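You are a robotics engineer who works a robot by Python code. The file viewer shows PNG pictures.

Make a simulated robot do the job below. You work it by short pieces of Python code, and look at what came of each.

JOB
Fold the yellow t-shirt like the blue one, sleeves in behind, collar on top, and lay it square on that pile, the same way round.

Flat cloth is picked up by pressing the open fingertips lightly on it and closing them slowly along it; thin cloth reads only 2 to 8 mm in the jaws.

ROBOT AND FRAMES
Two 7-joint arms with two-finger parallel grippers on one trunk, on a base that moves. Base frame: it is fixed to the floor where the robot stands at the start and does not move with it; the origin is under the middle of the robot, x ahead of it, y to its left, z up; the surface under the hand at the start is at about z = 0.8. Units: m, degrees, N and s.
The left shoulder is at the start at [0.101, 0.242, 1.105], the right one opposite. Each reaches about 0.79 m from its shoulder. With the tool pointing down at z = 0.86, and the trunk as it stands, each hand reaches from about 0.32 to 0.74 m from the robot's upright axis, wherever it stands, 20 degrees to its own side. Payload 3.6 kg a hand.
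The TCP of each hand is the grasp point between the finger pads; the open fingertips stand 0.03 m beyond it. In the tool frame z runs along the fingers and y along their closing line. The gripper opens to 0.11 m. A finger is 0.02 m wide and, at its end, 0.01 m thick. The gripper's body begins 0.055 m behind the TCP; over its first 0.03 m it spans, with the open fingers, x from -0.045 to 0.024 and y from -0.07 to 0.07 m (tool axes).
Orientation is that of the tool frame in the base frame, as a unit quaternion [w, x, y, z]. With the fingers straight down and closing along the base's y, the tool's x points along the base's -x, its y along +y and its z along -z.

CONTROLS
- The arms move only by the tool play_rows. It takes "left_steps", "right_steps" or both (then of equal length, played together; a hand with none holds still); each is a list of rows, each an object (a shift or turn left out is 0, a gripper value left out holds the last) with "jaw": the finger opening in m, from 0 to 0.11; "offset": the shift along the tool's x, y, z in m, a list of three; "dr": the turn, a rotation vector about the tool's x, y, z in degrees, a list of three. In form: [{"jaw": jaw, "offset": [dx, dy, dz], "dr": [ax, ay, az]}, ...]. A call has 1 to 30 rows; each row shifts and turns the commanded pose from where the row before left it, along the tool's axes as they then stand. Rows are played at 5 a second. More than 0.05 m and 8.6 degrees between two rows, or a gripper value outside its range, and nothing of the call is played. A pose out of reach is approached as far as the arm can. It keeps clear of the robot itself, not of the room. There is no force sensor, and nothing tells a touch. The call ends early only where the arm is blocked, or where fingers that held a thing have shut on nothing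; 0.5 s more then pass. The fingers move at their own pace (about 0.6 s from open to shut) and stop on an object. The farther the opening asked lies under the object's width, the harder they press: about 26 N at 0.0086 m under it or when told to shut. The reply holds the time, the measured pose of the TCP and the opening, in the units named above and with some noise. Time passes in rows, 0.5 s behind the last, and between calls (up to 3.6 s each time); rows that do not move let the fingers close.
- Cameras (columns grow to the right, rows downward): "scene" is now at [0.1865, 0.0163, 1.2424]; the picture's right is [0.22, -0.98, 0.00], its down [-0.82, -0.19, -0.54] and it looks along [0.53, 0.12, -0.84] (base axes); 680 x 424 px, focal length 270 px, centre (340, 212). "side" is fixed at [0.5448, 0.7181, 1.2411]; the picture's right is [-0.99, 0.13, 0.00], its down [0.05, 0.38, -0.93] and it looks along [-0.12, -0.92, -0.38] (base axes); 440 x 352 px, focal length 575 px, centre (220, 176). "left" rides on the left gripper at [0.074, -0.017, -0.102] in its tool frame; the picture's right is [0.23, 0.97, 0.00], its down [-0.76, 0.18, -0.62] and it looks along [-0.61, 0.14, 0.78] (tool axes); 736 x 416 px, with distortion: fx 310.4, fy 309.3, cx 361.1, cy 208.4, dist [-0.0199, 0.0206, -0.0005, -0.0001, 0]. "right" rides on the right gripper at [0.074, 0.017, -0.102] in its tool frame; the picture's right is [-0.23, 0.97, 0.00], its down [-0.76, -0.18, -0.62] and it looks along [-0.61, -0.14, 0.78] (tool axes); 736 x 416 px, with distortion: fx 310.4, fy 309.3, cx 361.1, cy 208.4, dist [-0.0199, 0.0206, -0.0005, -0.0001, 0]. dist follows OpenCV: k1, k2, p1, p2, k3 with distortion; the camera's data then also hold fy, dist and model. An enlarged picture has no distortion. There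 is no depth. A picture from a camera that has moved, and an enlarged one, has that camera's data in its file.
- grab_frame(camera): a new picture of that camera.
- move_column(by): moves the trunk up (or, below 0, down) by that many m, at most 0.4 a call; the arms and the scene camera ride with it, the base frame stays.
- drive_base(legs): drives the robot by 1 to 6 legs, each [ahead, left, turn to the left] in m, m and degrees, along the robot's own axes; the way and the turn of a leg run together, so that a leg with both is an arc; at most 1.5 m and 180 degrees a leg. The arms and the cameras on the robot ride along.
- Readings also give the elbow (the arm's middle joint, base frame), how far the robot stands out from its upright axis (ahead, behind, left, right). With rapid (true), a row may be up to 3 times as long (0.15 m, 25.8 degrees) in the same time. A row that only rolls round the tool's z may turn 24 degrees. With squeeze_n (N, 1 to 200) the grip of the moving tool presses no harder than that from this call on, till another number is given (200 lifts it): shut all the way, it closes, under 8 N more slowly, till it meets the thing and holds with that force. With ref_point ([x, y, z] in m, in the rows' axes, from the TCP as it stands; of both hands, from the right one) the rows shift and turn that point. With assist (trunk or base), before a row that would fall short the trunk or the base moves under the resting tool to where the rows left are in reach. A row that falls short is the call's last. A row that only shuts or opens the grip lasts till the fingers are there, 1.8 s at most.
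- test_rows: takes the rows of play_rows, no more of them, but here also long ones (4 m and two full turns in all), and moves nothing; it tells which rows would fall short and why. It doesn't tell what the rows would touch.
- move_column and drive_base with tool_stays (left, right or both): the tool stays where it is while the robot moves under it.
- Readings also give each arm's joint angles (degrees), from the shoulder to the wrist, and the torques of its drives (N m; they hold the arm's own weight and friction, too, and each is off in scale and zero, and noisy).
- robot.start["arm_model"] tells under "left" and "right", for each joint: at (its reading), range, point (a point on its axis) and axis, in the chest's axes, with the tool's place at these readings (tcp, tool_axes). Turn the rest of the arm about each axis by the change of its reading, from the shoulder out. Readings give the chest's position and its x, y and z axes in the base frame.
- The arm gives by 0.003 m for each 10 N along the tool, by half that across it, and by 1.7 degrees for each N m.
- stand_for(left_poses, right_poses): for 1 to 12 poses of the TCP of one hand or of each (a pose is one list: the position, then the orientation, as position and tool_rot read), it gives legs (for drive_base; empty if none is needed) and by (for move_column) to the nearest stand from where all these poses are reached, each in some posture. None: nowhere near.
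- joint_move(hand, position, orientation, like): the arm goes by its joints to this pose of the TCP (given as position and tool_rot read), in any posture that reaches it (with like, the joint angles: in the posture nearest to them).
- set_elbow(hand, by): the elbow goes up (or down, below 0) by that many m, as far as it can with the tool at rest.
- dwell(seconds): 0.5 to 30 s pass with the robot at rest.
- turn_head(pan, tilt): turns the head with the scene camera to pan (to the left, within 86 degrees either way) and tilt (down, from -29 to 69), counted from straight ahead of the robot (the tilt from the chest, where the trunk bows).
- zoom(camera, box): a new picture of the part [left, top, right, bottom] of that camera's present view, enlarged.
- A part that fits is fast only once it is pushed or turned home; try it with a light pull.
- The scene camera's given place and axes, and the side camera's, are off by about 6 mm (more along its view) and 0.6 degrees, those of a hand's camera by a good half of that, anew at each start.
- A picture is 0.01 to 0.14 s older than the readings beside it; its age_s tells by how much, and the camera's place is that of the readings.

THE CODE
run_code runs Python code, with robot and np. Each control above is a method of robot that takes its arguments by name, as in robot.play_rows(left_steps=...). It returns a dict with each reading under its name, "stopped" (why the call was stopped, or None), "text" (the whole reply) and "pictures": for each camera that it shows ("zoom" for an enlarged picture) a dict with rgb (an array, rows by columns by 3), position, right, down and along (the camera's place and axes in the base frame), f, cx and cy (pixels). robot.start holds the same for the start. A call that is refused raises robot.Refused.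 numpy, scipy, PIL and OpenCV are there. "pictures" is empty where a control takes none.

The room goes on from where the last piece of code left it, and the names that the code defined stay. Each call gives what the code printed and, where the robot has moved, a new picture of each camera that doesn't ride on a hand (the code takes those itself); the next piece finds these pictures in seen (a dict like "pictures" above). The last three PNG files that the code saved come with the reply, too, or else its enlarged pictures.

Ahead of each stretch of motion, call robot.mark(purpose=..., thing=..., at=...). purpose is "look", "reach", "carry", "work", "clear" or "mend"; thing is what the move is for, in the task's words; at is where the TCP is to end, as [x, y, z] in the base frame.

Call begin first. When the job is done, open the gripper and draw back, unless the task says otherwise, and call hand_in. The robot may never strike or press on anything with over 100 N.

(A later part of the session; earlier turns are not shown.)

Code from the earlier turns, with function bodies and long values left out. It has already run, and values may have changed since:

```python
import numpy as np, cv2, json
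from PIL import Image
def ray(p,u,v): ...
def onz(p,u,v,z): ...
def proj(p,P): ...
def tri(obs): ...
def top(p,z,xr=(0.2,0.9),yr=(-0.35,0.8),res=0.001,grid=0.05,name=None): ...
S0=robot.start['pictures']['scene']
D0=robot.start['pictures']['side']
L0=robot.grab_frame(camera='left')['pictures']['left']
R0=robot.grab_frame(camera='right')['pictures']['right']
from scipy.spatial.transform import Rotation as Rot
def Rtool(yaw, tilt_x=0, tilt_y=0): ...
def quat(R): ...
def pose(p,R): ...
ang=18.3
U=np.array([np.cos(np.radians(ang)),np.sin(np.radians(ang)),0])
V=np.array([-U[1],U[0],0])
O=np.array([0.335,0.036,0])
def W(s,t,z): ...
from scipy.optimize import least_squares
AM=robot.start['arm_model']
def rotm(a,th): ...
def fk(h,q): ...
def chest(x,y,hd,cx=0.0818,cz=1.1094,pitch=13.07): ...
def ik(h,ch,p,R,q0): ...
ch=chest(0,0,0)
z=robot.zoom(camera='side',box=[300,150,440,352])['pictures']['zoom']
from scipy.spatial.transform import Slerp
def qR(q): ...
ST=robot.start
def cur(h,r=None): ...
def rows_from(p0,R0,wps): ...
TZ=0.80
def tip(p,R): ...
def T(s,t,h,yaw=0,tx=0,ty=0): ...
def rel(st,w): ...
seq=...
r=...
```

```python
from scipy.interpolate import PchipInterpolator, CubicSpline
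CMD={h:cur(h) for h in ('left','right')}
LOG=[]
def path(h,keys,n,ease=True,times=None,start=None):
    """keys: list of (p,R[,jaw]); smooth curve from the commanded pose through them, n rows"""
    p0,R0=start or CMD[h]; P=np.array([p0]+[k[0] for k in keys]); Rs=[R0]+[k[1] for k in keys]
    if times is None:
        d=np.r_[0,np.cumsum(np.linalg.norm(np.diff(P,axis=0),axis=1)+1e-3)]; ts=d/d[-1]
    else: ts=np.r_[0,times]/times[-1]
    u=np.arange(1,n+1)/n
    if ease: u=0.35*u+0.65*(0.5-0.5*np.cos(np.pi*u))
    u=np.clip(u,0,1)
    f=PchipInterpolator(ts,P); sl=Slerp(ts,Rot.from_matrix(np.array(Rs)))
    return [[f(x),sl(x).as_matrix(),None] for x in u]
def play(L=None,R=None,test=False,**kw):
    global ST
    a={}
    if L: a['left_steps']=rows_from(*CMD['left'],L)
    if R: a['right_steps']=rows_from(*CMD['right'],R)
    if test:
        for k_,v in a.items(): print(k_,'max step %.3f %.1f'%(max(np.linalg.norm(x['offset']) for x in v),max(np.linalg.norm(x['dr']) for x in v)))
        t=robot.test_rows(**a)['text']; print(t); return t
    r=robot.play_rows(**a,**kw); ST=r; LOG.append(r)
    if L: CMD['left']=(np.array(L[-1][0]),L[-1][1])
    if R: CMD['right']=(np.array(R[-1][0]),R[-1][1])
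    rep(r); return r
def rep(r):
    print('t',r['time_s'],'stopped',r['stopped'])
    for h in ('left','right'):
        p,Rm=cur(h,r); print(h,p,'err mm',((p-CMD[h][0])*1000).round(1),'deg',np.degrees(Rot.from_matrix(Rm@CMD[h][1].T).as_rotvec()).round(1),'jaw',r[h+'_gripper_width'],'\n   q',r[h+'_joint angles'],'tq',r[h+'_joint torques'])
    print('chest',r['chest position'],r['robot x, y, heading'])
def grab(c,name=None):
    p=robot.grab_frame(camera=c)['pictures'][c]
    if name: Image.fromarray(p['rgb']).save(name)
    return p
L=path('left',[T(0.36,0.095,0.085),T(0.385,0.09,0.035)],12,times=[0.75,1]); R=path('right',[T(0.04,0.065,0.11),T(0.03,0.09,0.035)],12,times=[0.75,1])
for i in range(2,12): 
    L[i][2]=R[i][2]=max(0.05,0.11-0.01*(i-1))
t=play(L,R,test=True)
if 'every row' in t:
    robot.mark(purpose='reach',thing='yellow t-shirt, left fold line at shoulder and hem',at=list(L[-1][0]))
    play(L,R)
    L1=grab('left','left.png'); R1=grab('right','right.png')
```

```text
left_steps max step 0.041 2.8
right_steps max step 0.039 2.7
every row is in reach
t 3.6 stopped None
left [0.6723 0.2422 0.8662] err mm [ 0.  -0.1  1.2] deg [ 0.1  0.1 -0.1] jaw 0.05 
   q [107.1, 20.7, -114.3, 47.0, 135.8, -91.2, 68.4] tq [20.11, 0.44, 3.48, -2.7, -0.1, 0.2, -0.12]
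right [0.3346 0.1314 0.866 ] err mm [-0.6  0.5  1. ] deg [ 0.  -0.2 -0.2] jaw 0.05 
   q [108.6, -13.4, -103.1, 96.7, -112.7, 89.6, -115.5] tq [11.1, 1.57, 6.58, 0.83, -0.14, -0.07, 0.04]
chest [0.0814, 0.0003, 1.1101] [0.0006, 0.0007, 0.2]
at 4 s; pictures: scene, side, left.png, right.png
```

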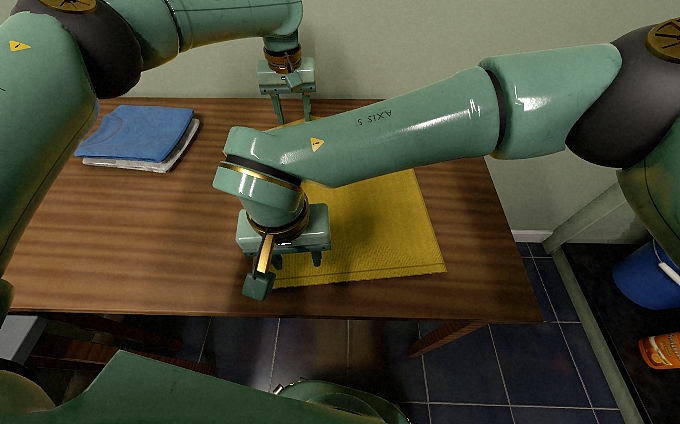

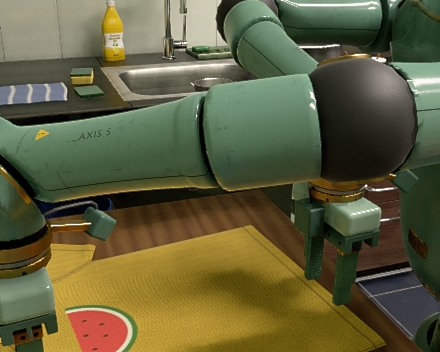

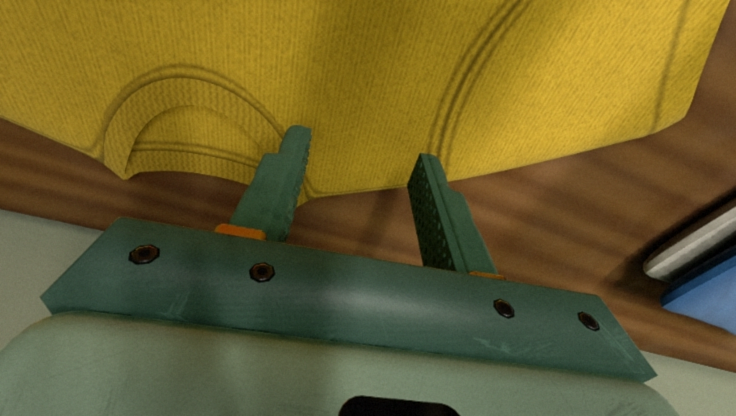

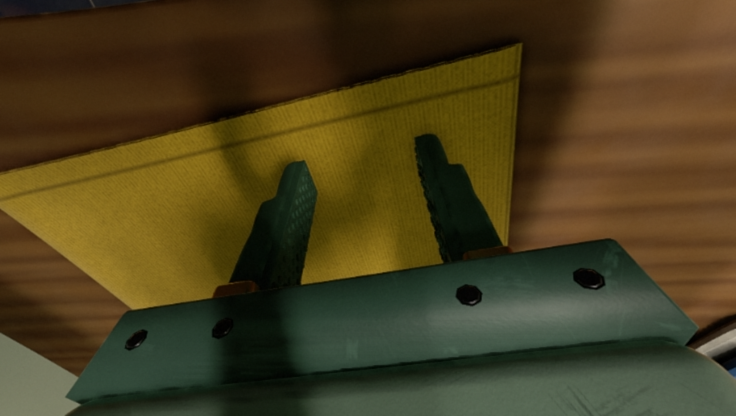

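```python
def tops(p,z,sr=(-0.06,0.5),tr=(-0.3,0.32),res=0.0007,name=None,marks=()):
    ss=np.arange(sr[1],sr[0],-res); ts=np.arange(tr[1],tr[0],-res)
    S_,T_=np.meshgrid(ss,ts,indexing='ij'); P=O+S_[...,None]*U+T_[...,None]*V+np.array([0,0,z])
    uv=proj(p,P).astype(np.float32); im=cv2.remap(p['rgb'],uv[...,0],uv[...,1],cv2.INTER_CUBIC); im=(255*(im/255.)**0.8).astype(np.uint8); ov=im.copy()
    for s in np.arange(np.ceil(sr[0]/.05)*.05,sr[1],.05):
        r=int(round((sr[1]-s)/res)); cv2.line(ov,(0,r),(im.shape[1],r),(255,255,255),1)
        for I in (im,ov): cv2.putText(I,'%.2f'%s,(2,r-2),0,0.4,(0,255,255),1)
    for t in np.arange(np.ceil(tr[0]/.05)*.05,tr[1],.05):
        c=int(round((tr[1]-t)/res)); cv2.line(ov,(c,0),(c,im.shape[0]),(255,255,255),1)
        for I in (im,ov): cv2.putText(I,'%.2f'%t,(c+2,12),0,0.4,(0,255,255),1)
    im=cv2.addWeighted(im,0.75,ov,0.25,0)
    for s,t in marks: cv2.circle(im,(int((tr[1]-t)/res),int((sr[1]-s)/res)),4,(255,0,255),-1)
    if name: Image.fromarray(im).save(name)
    return im
def st(P): d=np.array(P)-O; return np.array([d@U,d@V,P[2]]).round(4)
print('hem L',tri([(R1,521,43),(S0,251,290),(D0,386,346)]))
print('cuff top L',tri([(L1,686,118),(L0,422,208)]),tri([(L1,686,118),(R0,722,89)]))
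print('shoulder seam L',tri([(L1,440,176),(L0,337,249)]))
for z in (0.80,0.805,0.81):
    print(z,'hemL',st(onz(R1,521,43,z)),st(onz(S0,251,290,z)),'cuff',st(onz(L1,686,118,z)),st(onz(L0,422,208,z)),'collarR',st(onz(L1,124,178,z)),'hemR',st(onz(R0,319,40,z)))
# fingertip check
for h,p in (('left',L1),('right',R1)):
    c,Rm=cur(h); print(h,[proj(p,c+Rm@np.array([x,y,0.03])).round(0) for y in (-0.025,0.025) for x in (0.01,-0.01)])
tops(L1,0.803,name='t1.png',sr=(0.25,0.5),res=0.0006,marks=[(0.385,0.065),(0.385,0.115)]); tops(R1,0.803,name='t2.png',sr=(-0.06,0.2),res=0.0006,marks=[(0.03,0.065),(0.03,0.115)])
ZS1=robot.zoom(camera='scene',box=[68,95,208,183])['pictures']['zoom']; Image.fromarray(ZS1['rgb']).save('za.png')
```

```text
hem L (array([0.28217467, 0.19640486, 0.79928689]), [0.0059, 0.0074, 0.0031])
cuff top L (array([0.57322322, 0.38961768, 0.80471698]), [0.0002, 0.0002]) (array([0.57231583, 0.39588898, 0.80124302]), [0.0017, 0.0017])
shoulder seam L (array([0.66554985, 0.28993795, 0.81846045]), [0.0009, 0.0009])
0.8 hemL [0.0031 0.1744 0.8   ] [-0.0012  0.1609  0.8   ] cuff [0.3378 0.2661 0.8   ] [0.3413 0.2619 0.8   ] collarR [ 0.4517 -0.0522  0.8   ] hemR [ 0.0064 -0.1613  0.8   ]
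0.805 hemL [0.0017 0.1723 0.805 ] [-0.0028  0.1594  0.805 ] cuff [0.337  0.2603 0.805 ] [0.3373 0.261  0.805 ] collarR [ 0.4475 -0.0485  0.805 ] hemR [ 0.006  -0.1603  0.805 ]
0.81 hemL [2.000e-04 1.703e-01 8.100e-01] [-0.0045  0.1579  0.81  ] cuff [0.3362 0.2546 0.81  ] [0.3332 0.2601 0.81  ] collarR [ 0.4434 -0.0448  0.81  ] hemR [ 0.0056 -0.1593  0.81  ]
left [array([314., 131.]), array([308., 168.]), array([418., 153.]), array([405., 187.])]
right [array([310., 154.]), array([323., 187.]), array([415., 132.]), array([420., 169.])]
at 4 s; pictures: t1.png, t2.png, za.png
```

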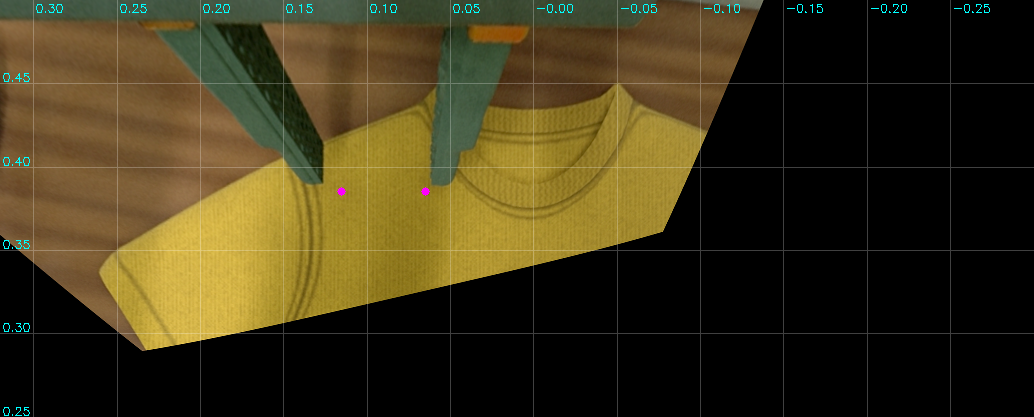

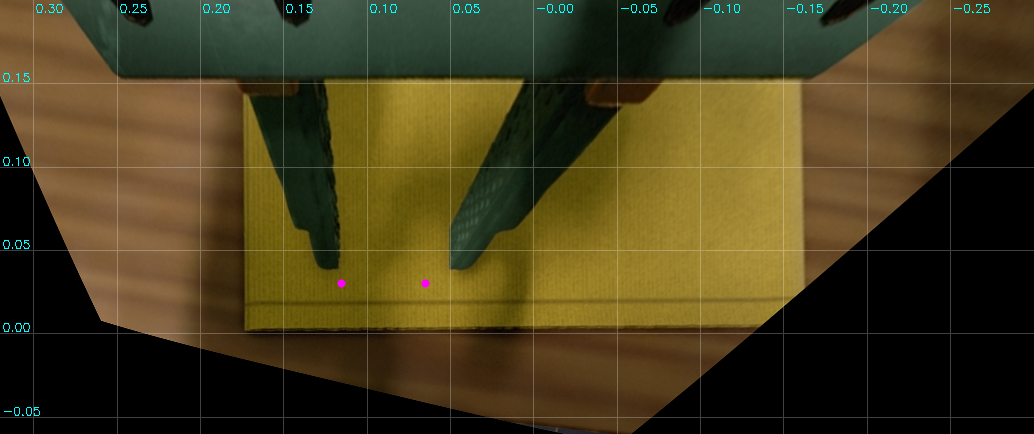

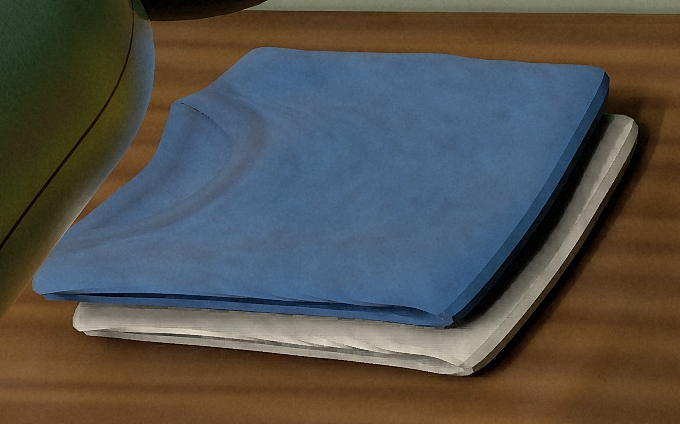

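```python
print('blue far',tri([(L1,663,299),(ZS1,608,82)]),'white far',tri([(L1,645,267),(ZS1,636,130)]))
L=path('left',[T(0.394,0.092,0.018),T(0.395,0.092,0.001)],5); R=path('right',[T(0.028,0.095,0.018),T(0.028,0.095,0.001)],5)
robot.mark(purpose='reach',thing='yellow t-shirt, left fold line at shoulder and hem',at=list(L[-1][0]))
play(L,R)
L2=grab('left','left.png'); R2=grab('right','right.png')
```

```text
blue far (array([0.65601599, 0.48990239, 0.82781531]), [0.0058, 0.0058]) white far (array([0.64898341, 0.48209008, 0.80560472]), [0.0063, 0.0063])
t 5.0 stopped None
left [0.6809 0.2474 0.8326] err mm [-0.2  0.   1.6] deg [ 0.1  0.  -0.1] jaw 0.05 
   q [101.8, 17.4, -112.8, 38.0, 134.3, -89.6, 63.0] tq [20.62, 0.49, 3.0, -2.46, -0.08, 0.22, -0.13]
right [0.3311 0.1352 0.8332] err mm [-0.7  0.2  2.2] deg [ 0.  -0.2 -0.2] jaw 0.05 
   q [105.0, -15.0, -106.5, 94.9, -115.0, 86.6, -113.7] tq [9.73, 1.17, 5.14, 1.37, -0.19, -0.2, 0.06]
chest [0.081, -0.0, 1.1102] [0.0006, 0.0007, 0.2]
at 5 s; pictures: scene, side, left.png, right.png
```

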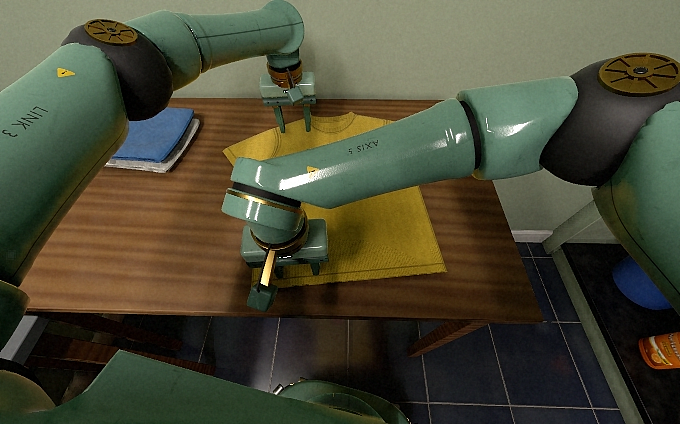

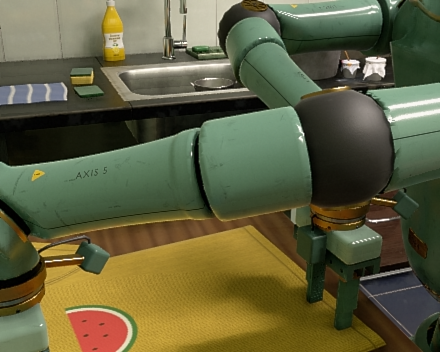

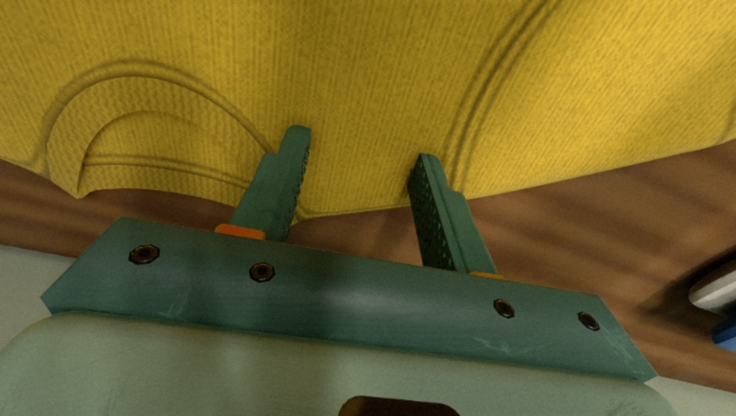

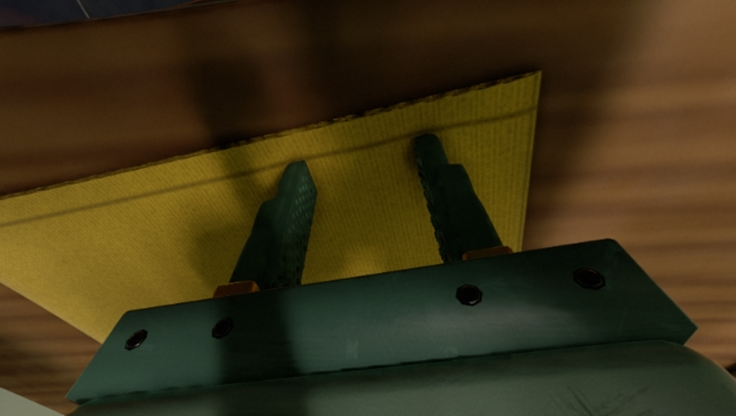

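```python
L=path('left',[T(0.395,0.092,-0.002)],1); R=path('right',[T(0.028,0.095,0.0003)],1)
r=play(L,R)
```

```text
t 5.7 stopped None
left [0.6809 0.2475 0.8312] err mm [-0.2  0.1  3.2] deg [ 0.   0.  -0.1] jaw 0.05 
   q [101.6, 17.4, -112.8, 37.9, 134.1, -89.3, 62.9] tq [18.6, 0.13, 2.59, -1.65, -0.01, 0.19, -0.14]
right [0.3311 0.1352 0.8332] err mm [-0.7  0.2  2.9] deg [ 0.  -0.2 -0.2] jaw 0.05 
   q [105.0, -14.9, -106.5, 95.0, -115.0, 86.6, -113.7] tq [9.86, 0.98, 5.19, 1.34, -0.14, -0.16, 0.01]
chest [0.0809, 0.0001, 1.1102] [0.0006, 0.0007, 0.2]
at 6 s; pictures: scene, side
```

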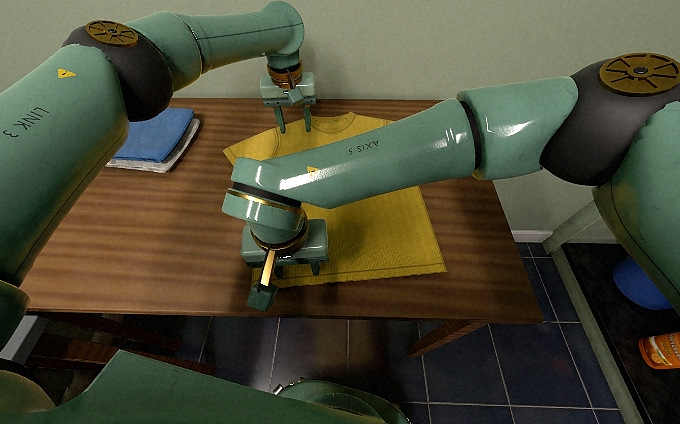

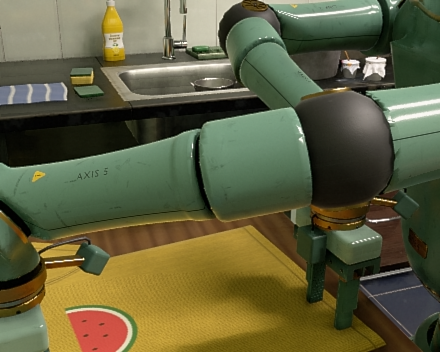

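```python
def hold(h,jaws): return [[CMD[h][0],CMD[h][1],j] for j in jaws]
js=[0.044,0.038,0.032,0.026,0.020,0.014,0.007,0.0]
robot.mark(purpose='work',thing='yellow t-shirt, pinch the left fold line',at=list(CMD['left'][0]))
r=play(hold('left',js),hold('right',js))
L2=grab('left','left.png'); R2=grab('right','right.png')
```

```text
t 13.4 stopped None
left [0.6813 0.2476 0.8313] err mm [0.2 0.2 3.3] deg [0.1 0.  0. ] jaw 0.007 
   q [101.5, 17.2, -112.6, 37.5, 134.1, -89.5, 62.9] tq [18.62, -0.08, 2.81, -2.44, -0.01, 0.26, -0.16]
right [0.3311 0.1354 0.8332] err mm [-0.7  0.4  2.9] deg [ 0.1 -0.2  0. ] jaw 0.0078 
   q [105.0, -15.0, -106.5, 94.8, -114.8, 86.5, -114.0] tq [9.65, 0.85, 4.71, 1.18, -0.22, -0.21, 0.04]
chest [0.0811, -0.0001, 1.1101] [0.0006, 0.0007, 0.2]
at 13 s; pictures: scene, side, left.png, right.png
```

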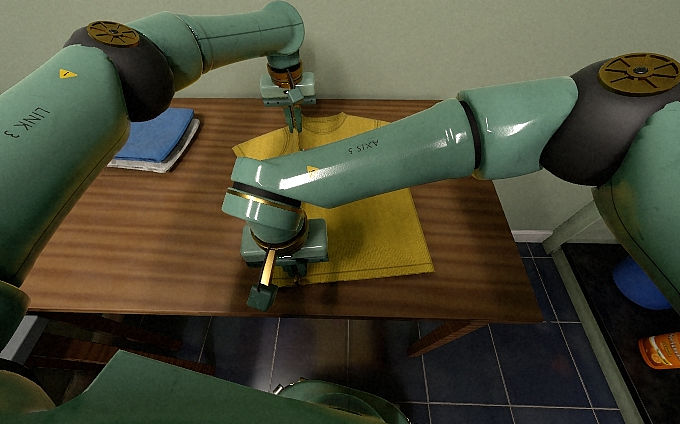

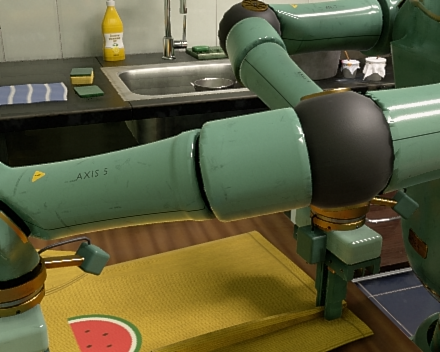

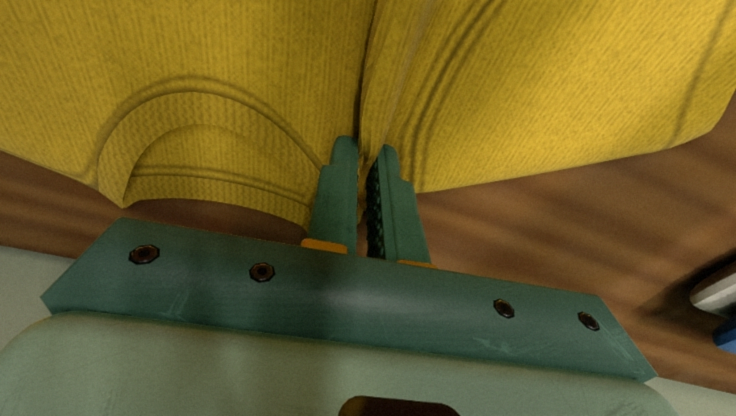

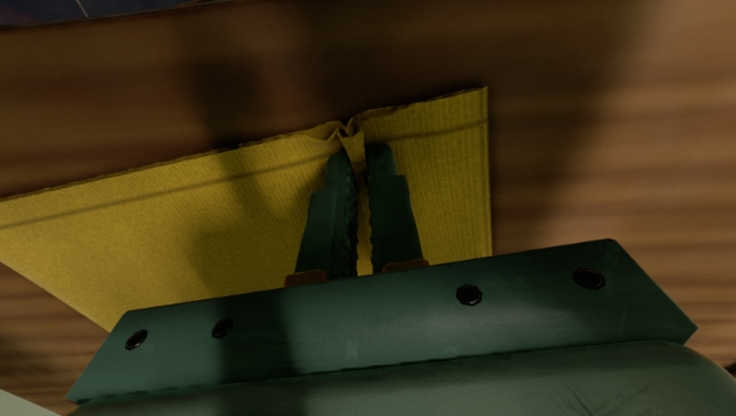

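```python
def zm(c,box,name,g=0.7):
    p=robot.zoom(camera=c,box=box)['pictures']['zoom']; Image.fromarray((255*(p['rgb']/255.)**g).astype(np.uint8)).save(name); return p
zm('right',[270,80,430,220],'za.png',0.55); zm('side',[200,250,400,352],'zb.png'); zm('left',[270,60,470,260],'zc.png')
def TT(s,t,h,tx=0,ty=0,yaw=0):
    # place the point 10 mm up from the fingertips at (s,t,h+0.01)
    R=Rtool(ang+yaw,tx,ty); return (W(s,t,TZ+h+0.01)-0.02*R[:,2],R)
L=path('left',[TT(0.396,0.085,0.03,0,-2),TT(0.397,0.03,0.10,0,-12),TT(0.398,-0.05,0.165,0,-21)],12)
R=path('right',[TT(0.028,0.088,0.03),TT(0.028,0.033,0.10),TT(0.028,-0.047,0.165)],12)
play(L,R,test=True)
```

```text
left_steps max step 0.026 2.9
right_steps max step 0.026 0.0
every row is in reach
at 13 s; pictures: scene, side, za.png, zb.png, zc.png
```

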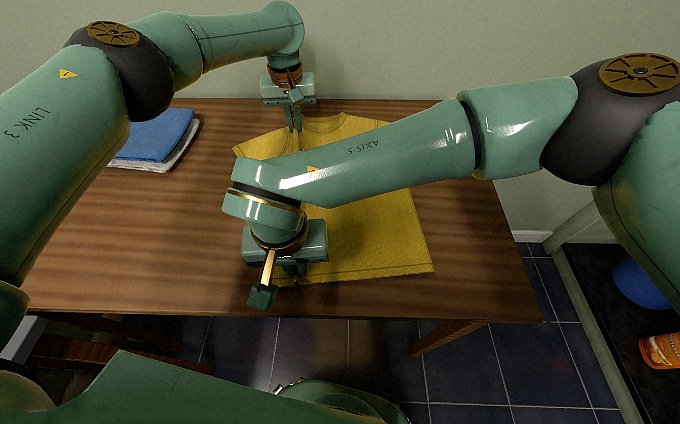

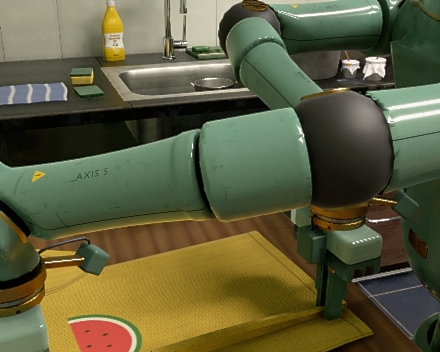

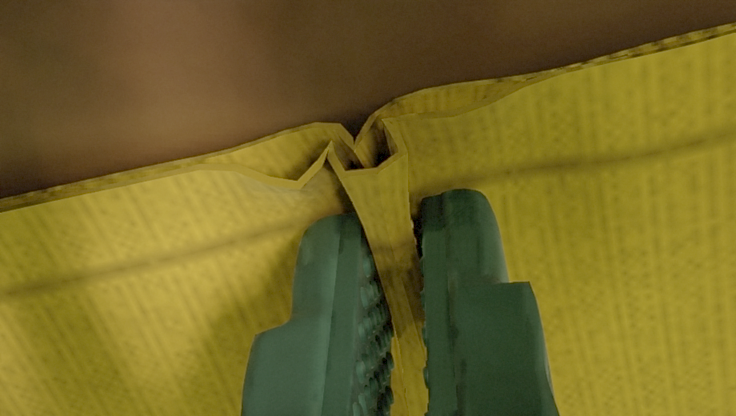

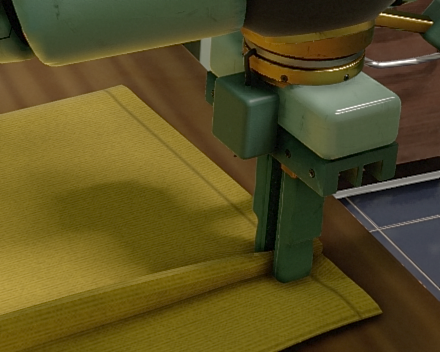

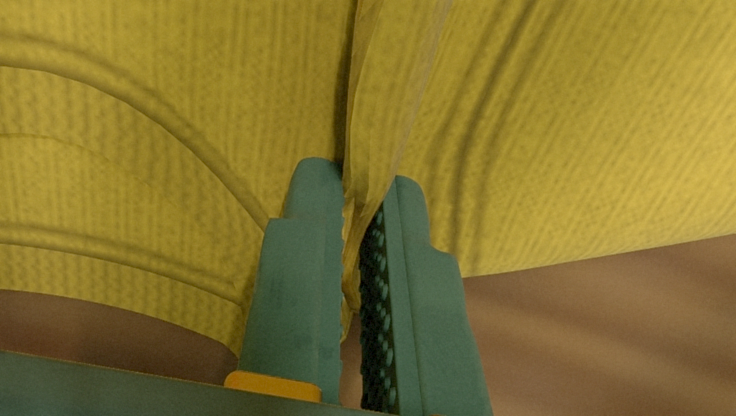

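```python
robot.mark(purpose='work',thing='yellow t-shirt, lift the left fold line so the sleeve hangs',at=list(L[-1][0]))
r=play(L,R)
L3=grab('left','left.png'); R3=grab('right','right.png')
```

```text
t 16.5 stopped None
left [0.721  0.1112 0.9951] err mm [-0.8 -0.   1.4] deg [-0.1 -0.1  0. ] jaw 0.0044 
   q [119.7, 3.5, -116.7, 43.7, 127.7, -86.8, 82.0] tq [20.08, 1.2, 3.14, -5.89, -0.39, 0.13, -0.17]
right [ 0.3757 -0.      0.9958] err mm [-0.6 -0.2  0.8] deg [-0.1 -0.2  0.1] jaw 0.0033 
   q [124.1, 13.7, -94.2, 114.6, -101.8, 99.4, -130.0] tq [11.26, 1.29, 6.05, -0.22, 0.15, 0.08, 0.05]
chest [0.0822, 0.0, 1.1093] [0.0006, 0.0007, 0.2]
at 17 s; pictures: scene, side, left.png, right.png
```

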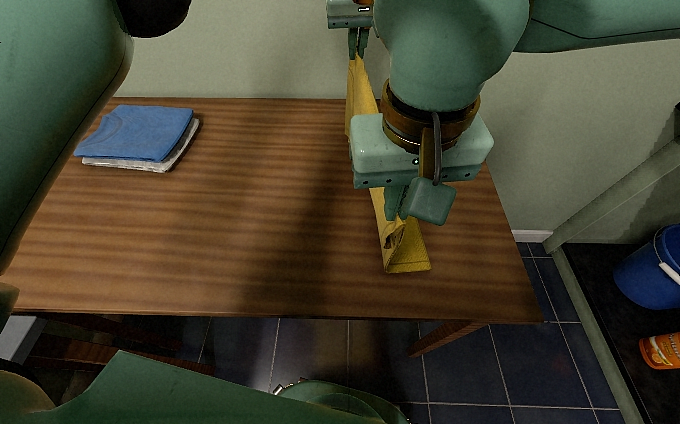

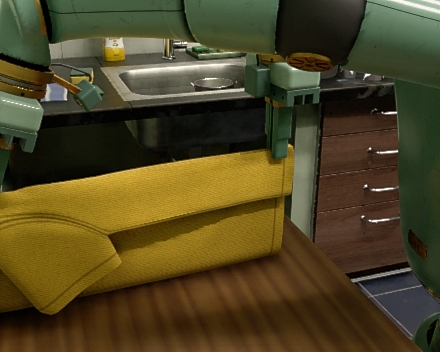

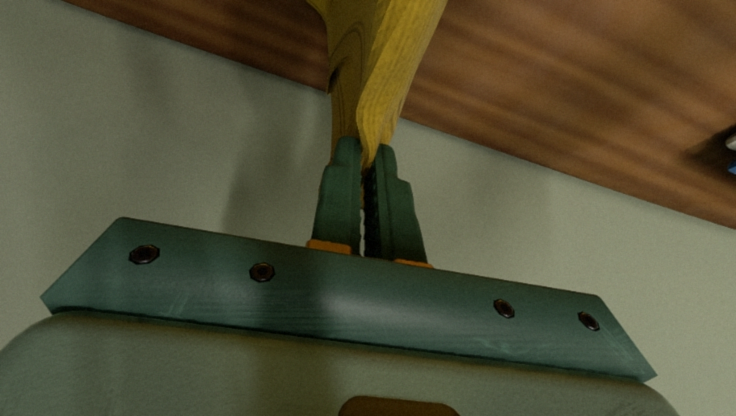

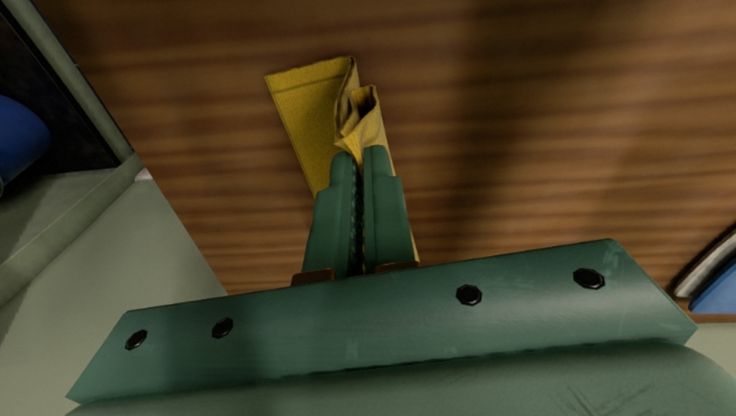

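```python
zm('right',[270,45,430,185],'za.png',0.55); zm('scene',[350,195,460,285],'zb.png',0.6); zm('side',[0,130,310,330],'zc.png')
D3=seen['side']
print('sleeve tip',[ (o+d*((tt-(o-O)@V)/(d@V))).round(3) for o,d in [ray(D3,50,314)] for tt in (-0.04,-0.025)])
print('flap edge near hem',[ (o+d*((tt-(o-O)@V)/(d@V))).round(3) for o,d in [ray(D3,290,194)] for tt in (-0.03,)])
print('ridge',[ (o+d*((-0.048-(o-O)@V)/(d@V))).round(3) for o,d in [ray(D3,290,145),ray(D3,150,165),ray(D3,20,189)] ])
```

```text
sleeve tip [array([0.676, 0.106, 0.816]), array([0.672, 0.121, 0.826])]
flap edge near hem [array([0.355, 0.011, 0.916])]
ridge [array([ 0.353, -0.009,  0.981]), array([0.545, 0.055, 0.986]), array([0.691, 0.103, 0.983])]
at 17 s; pictures: za.png, zb.png, zc.png
```

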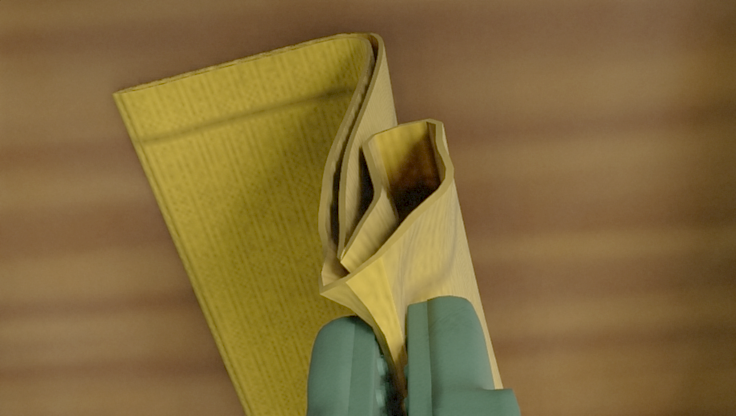

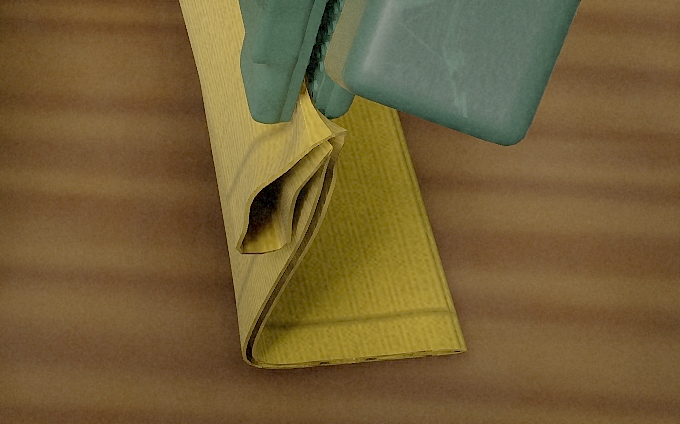

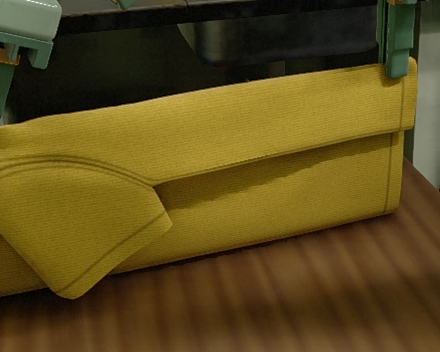

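```python
def lay1(tend,tilts,nr=16):
    ks=[(-0.02,0.145,-18),(0.02,0.085,-10),(0.05,0.047,-4),(0.08,0.025,-1),(tend,0.008,0)]
    L=path('left',[TT(0.398,t,h,tx,ty) for (t,h,ty),tx in zip(ks,tilts[0])],nr)
    R=path('right',[TT(0.028,t+0.003,h+0.001,tx,0) for (t,h,ty),tx in zip(ks,tilts[1])],nr)
    return L,R
for tend,tl in [(0.10,(8,18,22,22,22)),(0.10,(8,18,20,15,10)),(0.10,(8,15,15,10,5))]:
    L,R=lay1(tend,[(8,18,24,28,30),tl]); print(tend,tl); play(L,R,test=True)
```

```text
0.1 (8, 18, 22, 22, 22)
left_steps max step 0.020 3.4
right_steps max step 0.020 2.7
right hand would fall short: row 13, 14, 15, 16 (row 13: joint 2, 5 at its end (1 is at the shoulder); short by 0.004 m and 0.0 degrees; no clear posture reaches the last pose from here; it does with the base 0.0 m ahead and 0.1 to the left; it does with the tool turned by [7.0, 13.0, -4.0] degrees about the base axes; with assist the robot looks for a place from which the rows are in reach)
0.1 (8, 18, 20, 15, 10)
left_steps max step 0.020 3.4
right_steps max step 0.019 2.7
every row is in reach
0.1 (8, 15, 15, 10, 5)
left_steps max step 0.020 3.4
right_steps max step 0.019 2.6
every row is in reach
at 17 s; pictures: scene, side
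```

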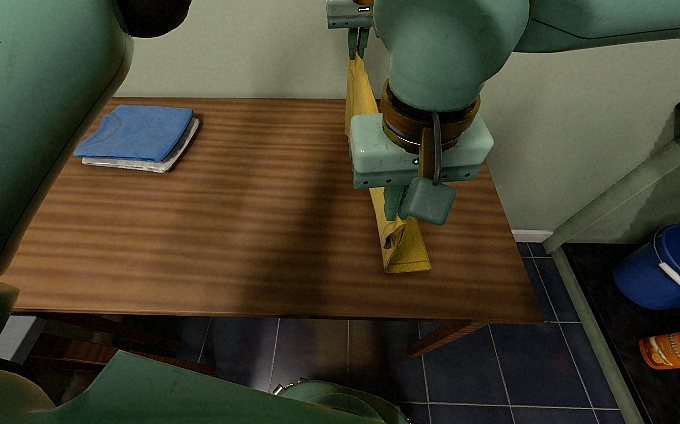

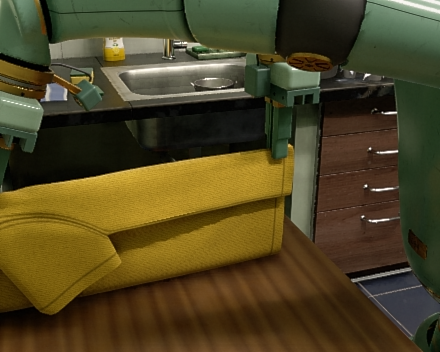

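```python
ksL=[(-0.03,0.15,5,-19),(0.015,0.105,16,-11),(0.05,0.068,23,-4)]
ksR=[(-0.03,0.15,5,0),(0.015,0.105,16,3),(0.05,0.068,22,6)]
L=path('left',[TT(0.398,t,h,tx,ty) for t,h,tx,ty in ksL],10); R=path('right',[TT(0.028,t+0.003,h+0.001,tx,ty) for t,h,tx,ty in ksR],10)
ksL2=[(0.075,0.046,27,-1),(0.098,0.024,29,0),(0.113,0.007,30,0)]
for ksR2 in ([(0.075,0.046,22,8),(0.098,0.024,20,10),(0.113,0.007,18,10)],[(0.075,0.046,21,8),(0.098,0.024,17,10),(0.113,0.007,14,10)],[(0.075,0.046,20,8),(0.098,0.024,14,10),(0.113,0.007,10,10)]):
    Lb=path('left',[TT(0.398,t,h,tx,ty) for t,h,tx,ty in ksL2],8,start=L[-1][:2]); Rb=path('right',[TT(0.028,t+0.003,h+0.001,tx,ty) for t,h,tx,ty in ksR2],8,start=R[-1][:2])
    t=play(L+Lb,R+Rb,test=True)
    if 'every row' in t: break
if 'every row' in t:
    robot.mark(purpose='work',thing='yellow t-shirt, lay the left side and sleeve under',at=list(Lb[-1][0]))
    play(L,R); L3=grab('left','left.png'); zm('right',[200,30,480,230],'za.png',0.55)
```

```text
left_steps max step 0.020 4.1
right_steps max step 0.020 3.4
right hand would fall short: row 14, 15, 16, 18 (row 14: joint 2, 5 at its end (1 is at the shoulder); short by 0.015 m and 1.0 degrees; no clear posture reaches the last pose from here; it does with the base 0.0 m ahead and 0.1 to the left; it does with the tool turned by [14.0, 5.0, -3.0] degrees about the base axes; with assist the robot looks for a place from which the rows are in reach)
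left_steps max step 0.020 4.1
right_steps max step 0.020 3.4
right hand would fall short: row 14, 15, 17 (row 14: joint 2 at its end (1 is at the shoulder); short by 0.007 m and 1.0 degrees; no clear posture reaches the last pose from here; it does with the base 0.0 m ahead and 0.1 to the left; it does with the tool turned by [6.0, 13.0, -4.0] degrees about the base axes; with assist the robot looks for a place from which the rows are in reach)
left_steps max step 0.020 4.1
right_steps max step 0.020 3.4
every row is in reach
t 19.9 stopped None
left [0.6936 0.2167 0.8979] err mm [0.1 1.2 1.5] deg [ 0.1 -0.3  0.2] jaw 0.0044 
   q [106.4, 29.9, -105.2, 55.1, 136.6, -73.8, 57.2] tq [19.21, -0.27, 4.75, -2.35, 0.14, 0.49, -0.18]
right [0.3435 0.1029 0.8982] err mm [-0.9  0.1  0.8] deg [ 0.2 -0.1  0.2] jaw 0.0033 
   q [120.5, -23.4, -108.7, 85.4, -102.1, 108.3, -133.0] tq [10.45, 4.26, 5.45, -0.15, 0.1, 0.33, 0.03]
chest [0.082, 0.0003, 1.1098] [0.0006, 0.0007, 0.2]
at 20 s; pictures: scene, side, left.png, za.png
```

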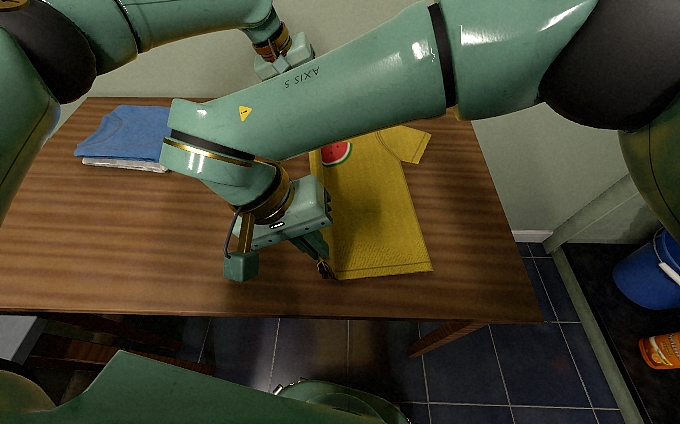

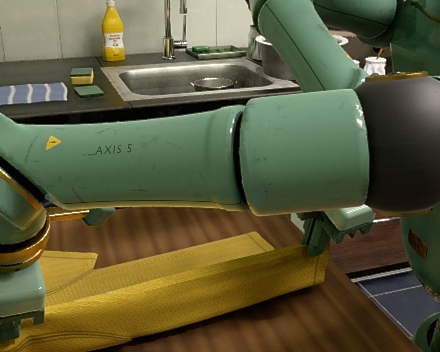

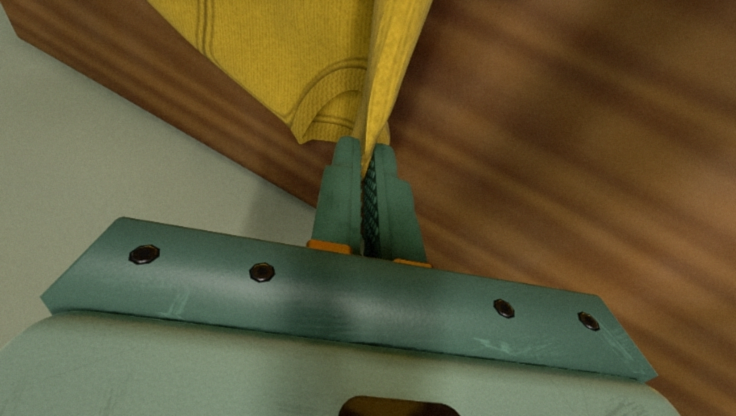

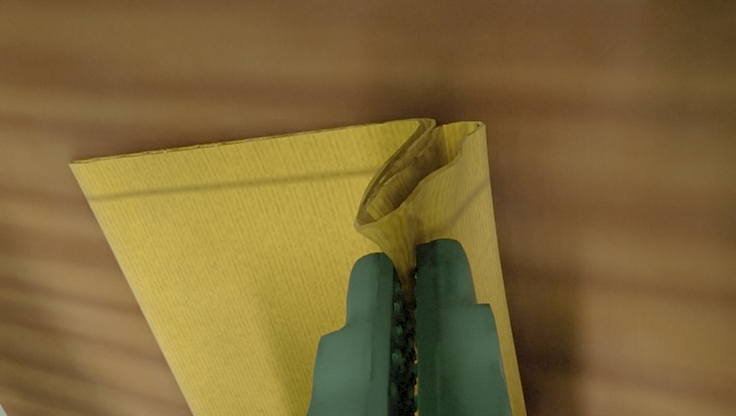

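```python
t=play(Lb,Rb,test=True)
if 'every row' in t:
    play(Lb,Rb); L3=grab('left','left.png'); zm('right',[200,30,480,230],'za.png',0.55); zm('scene',[230,210,450,310],'zb.png',0.6)
```

```text
left_steps max step 0.015 1.9
right_steps max step 0.014 3.0
every row is in reach
t 22.0 stopped None
left [0.6741 0.2782 0.8359] err mm [-0.2  0.5  1.6] deg [ 0.1  0.2 -0.1] jaw 0.0044 
   q [96.1, 36.6, -99.5, 50.2, 143.6, -73.7, 41.9] tq [18.79, 0.76, 4.33, -1.62, 0.22, 0.46, -0.12]
right [0.327  0.1579 0.8388] err mm [-0.3 -1.4  1.4] deg [ 0.1  0.2 -0.5] jaw 0.0033 
   q [86.9, -23.5, -91.9, 75.0, -142.3, 127.4, -144.4] tq [9.71, -2.37, 5.75, 3.2, 0.08, 0.16, 0.02]
chest [0.0816, 0.0002, 1.11] [0.0006, 0.0007, 0.2]
at 22 s; pictures: scene, side, left.png, za.png, zb.png
```

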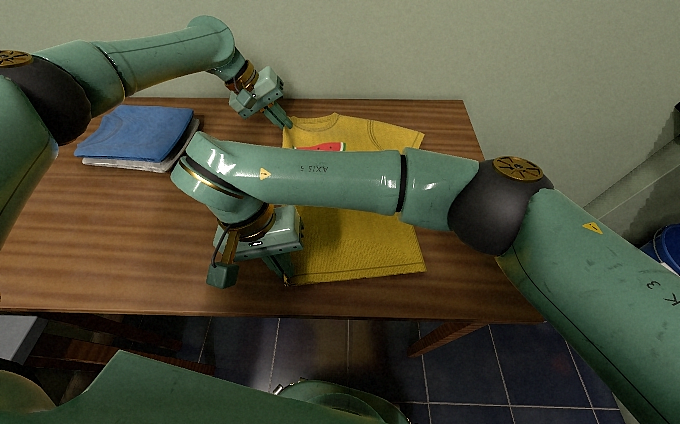

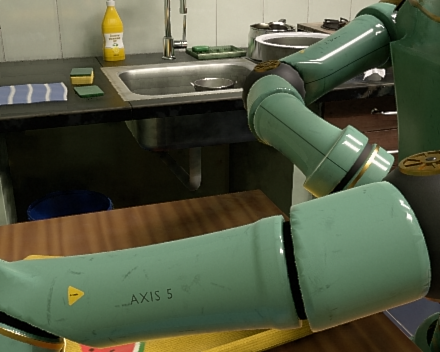

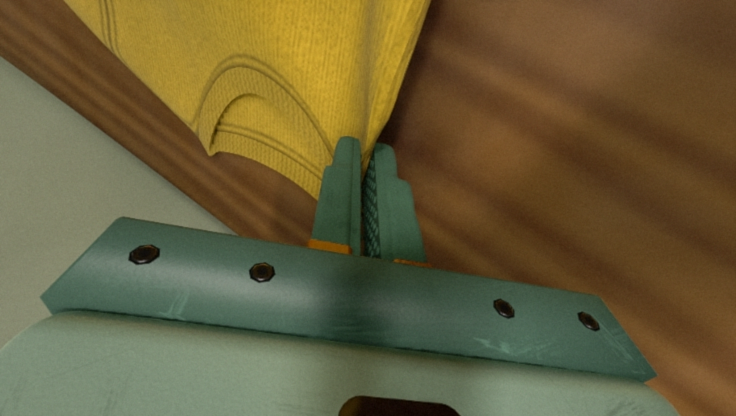

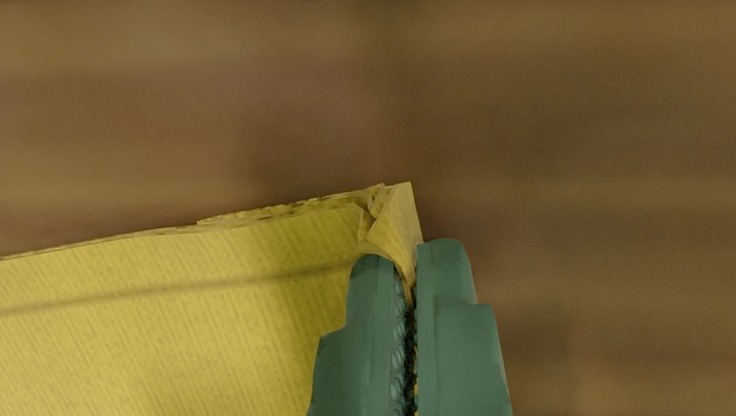

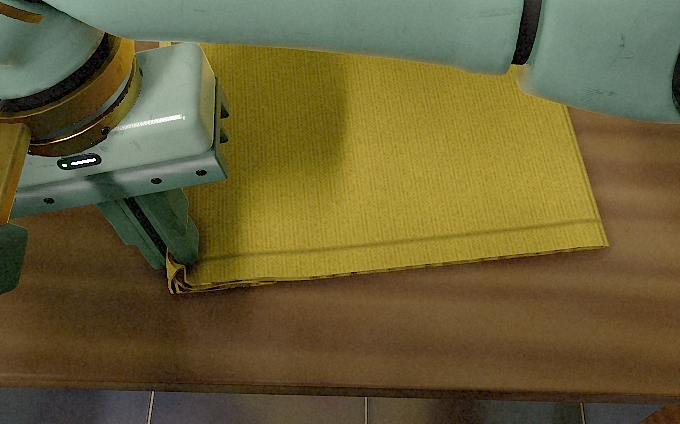

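```python
def J(w,j): return [w[0],w[1],j]
L=[J(TT(0.398,0.116,0.010,30),0.014),J(TT(0.398,0.121,0.014,30),0.028),J(TT(0.398,0.126,0.020,29),0.040),J(TT(0.398,0.132,0.034,26),0.05)]
R=[J(TT(0.028,0.117,0.010,9,10),0.014),J(TT(0.028,0.120,0.013,8,10),0.028),J(TT(0.028,0.122,0.018,7,10),0.040),J(TT(0.028,0.122,0.032,6,10),0.05)]
L+=path('left',[TT(0.392,0.125,0.062,18,-2),TT(0.38,0.04,0.085,0,-8)],8,start=L[-1][:2])
R+=path('right',[TT(0.03,0.112,0.06,3,9),TT(0.035,0.0,0.085,0,4)],8,start=R[-1][:2])
t=play(L,R,test=True)
if 'every row' in t:
    robot.mark(purpose='clear',thing='yellow t-shirt, let go of the left fold',at=list(L[-1][0]))
    play(L,R); L4=grab('left','left.png'); R4=grab('right','right.png'); zm('side',[0,200,440,352],'za.png')
```

```text
left_steps max step 0.022 4.3
right_steps max step 0.025 1.7
every row is in reach
t 25.1 stopped None
left [0.6801 0.1926 0.9164] err mm [-0.5  0.2  1.6] deg [-0.  -0.1  0.1] jaw 0.05 
   q [114.6, 18.4, -116.4, 56.3, 130.8, -86.7, 78.3] tq [20.19, 0.18, 4.14, -3.13, -0.12, 0.22, -0.17]
right [0.3692 0.0471 0.9161] err mm [-0.4 -0.3  1.1] deg [-0.  -0.1 -0.1] jaw 0.0503 
   q [93.6, 3.7, -81.6, 106.7, -137.0, 125.3, -139.9] tq [12.62, -0.78, 6.34, 1.92, -0.05, 0.05, 0.01]
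chest [0.0816, 0.0001, 1.1104] [0.0006, 0.0007, 0.2]
at 25 s; pictures: scene, side, left.png, right.png, za.png
```

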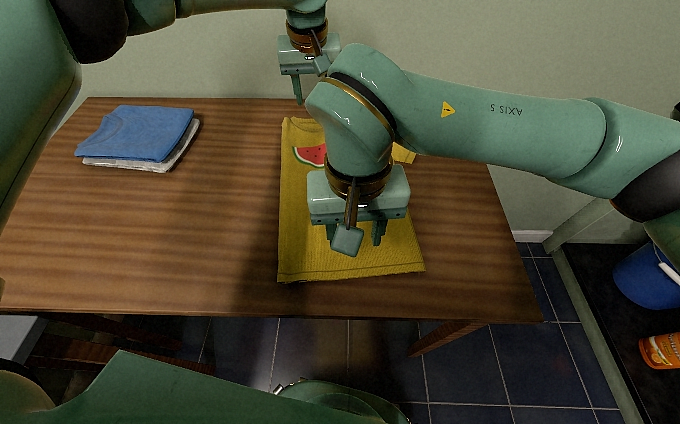

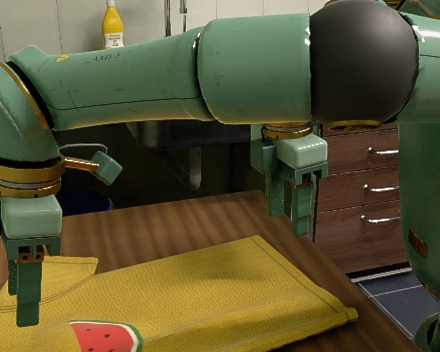

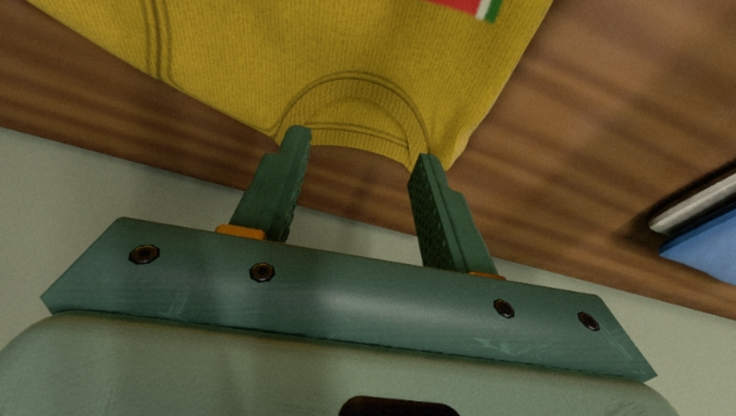

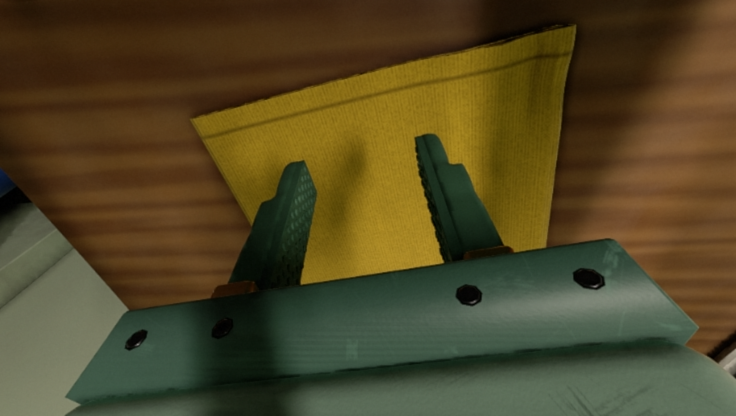

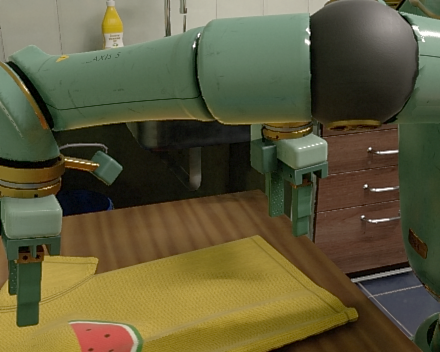

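```python
S4=seen['scene']
a=tops(L4,0.804,sr=(0.25,0.48),tr=(-0.25,0.2),res=0.0005); b=tops(R4,0.804,sr=(-0.04,0.2),tr=(-0.25,0.2),res=0.0005)
Image.fromarray(np.vstack([a,b])).save('t1.png')
Z=robot.zoom(camera='scene',box=[210,100,510,290])['pictures']['zoom']
tops(Z,0.804,sr=(-0.04,0.48),tr=(-0.25,0.2),res=0.0006,name='t2.png')
zm('scene',[265,240,378,310],'za.png',0.6)
```

```text
at 25 s; pictures: t1.png, t2.png, za.png
```

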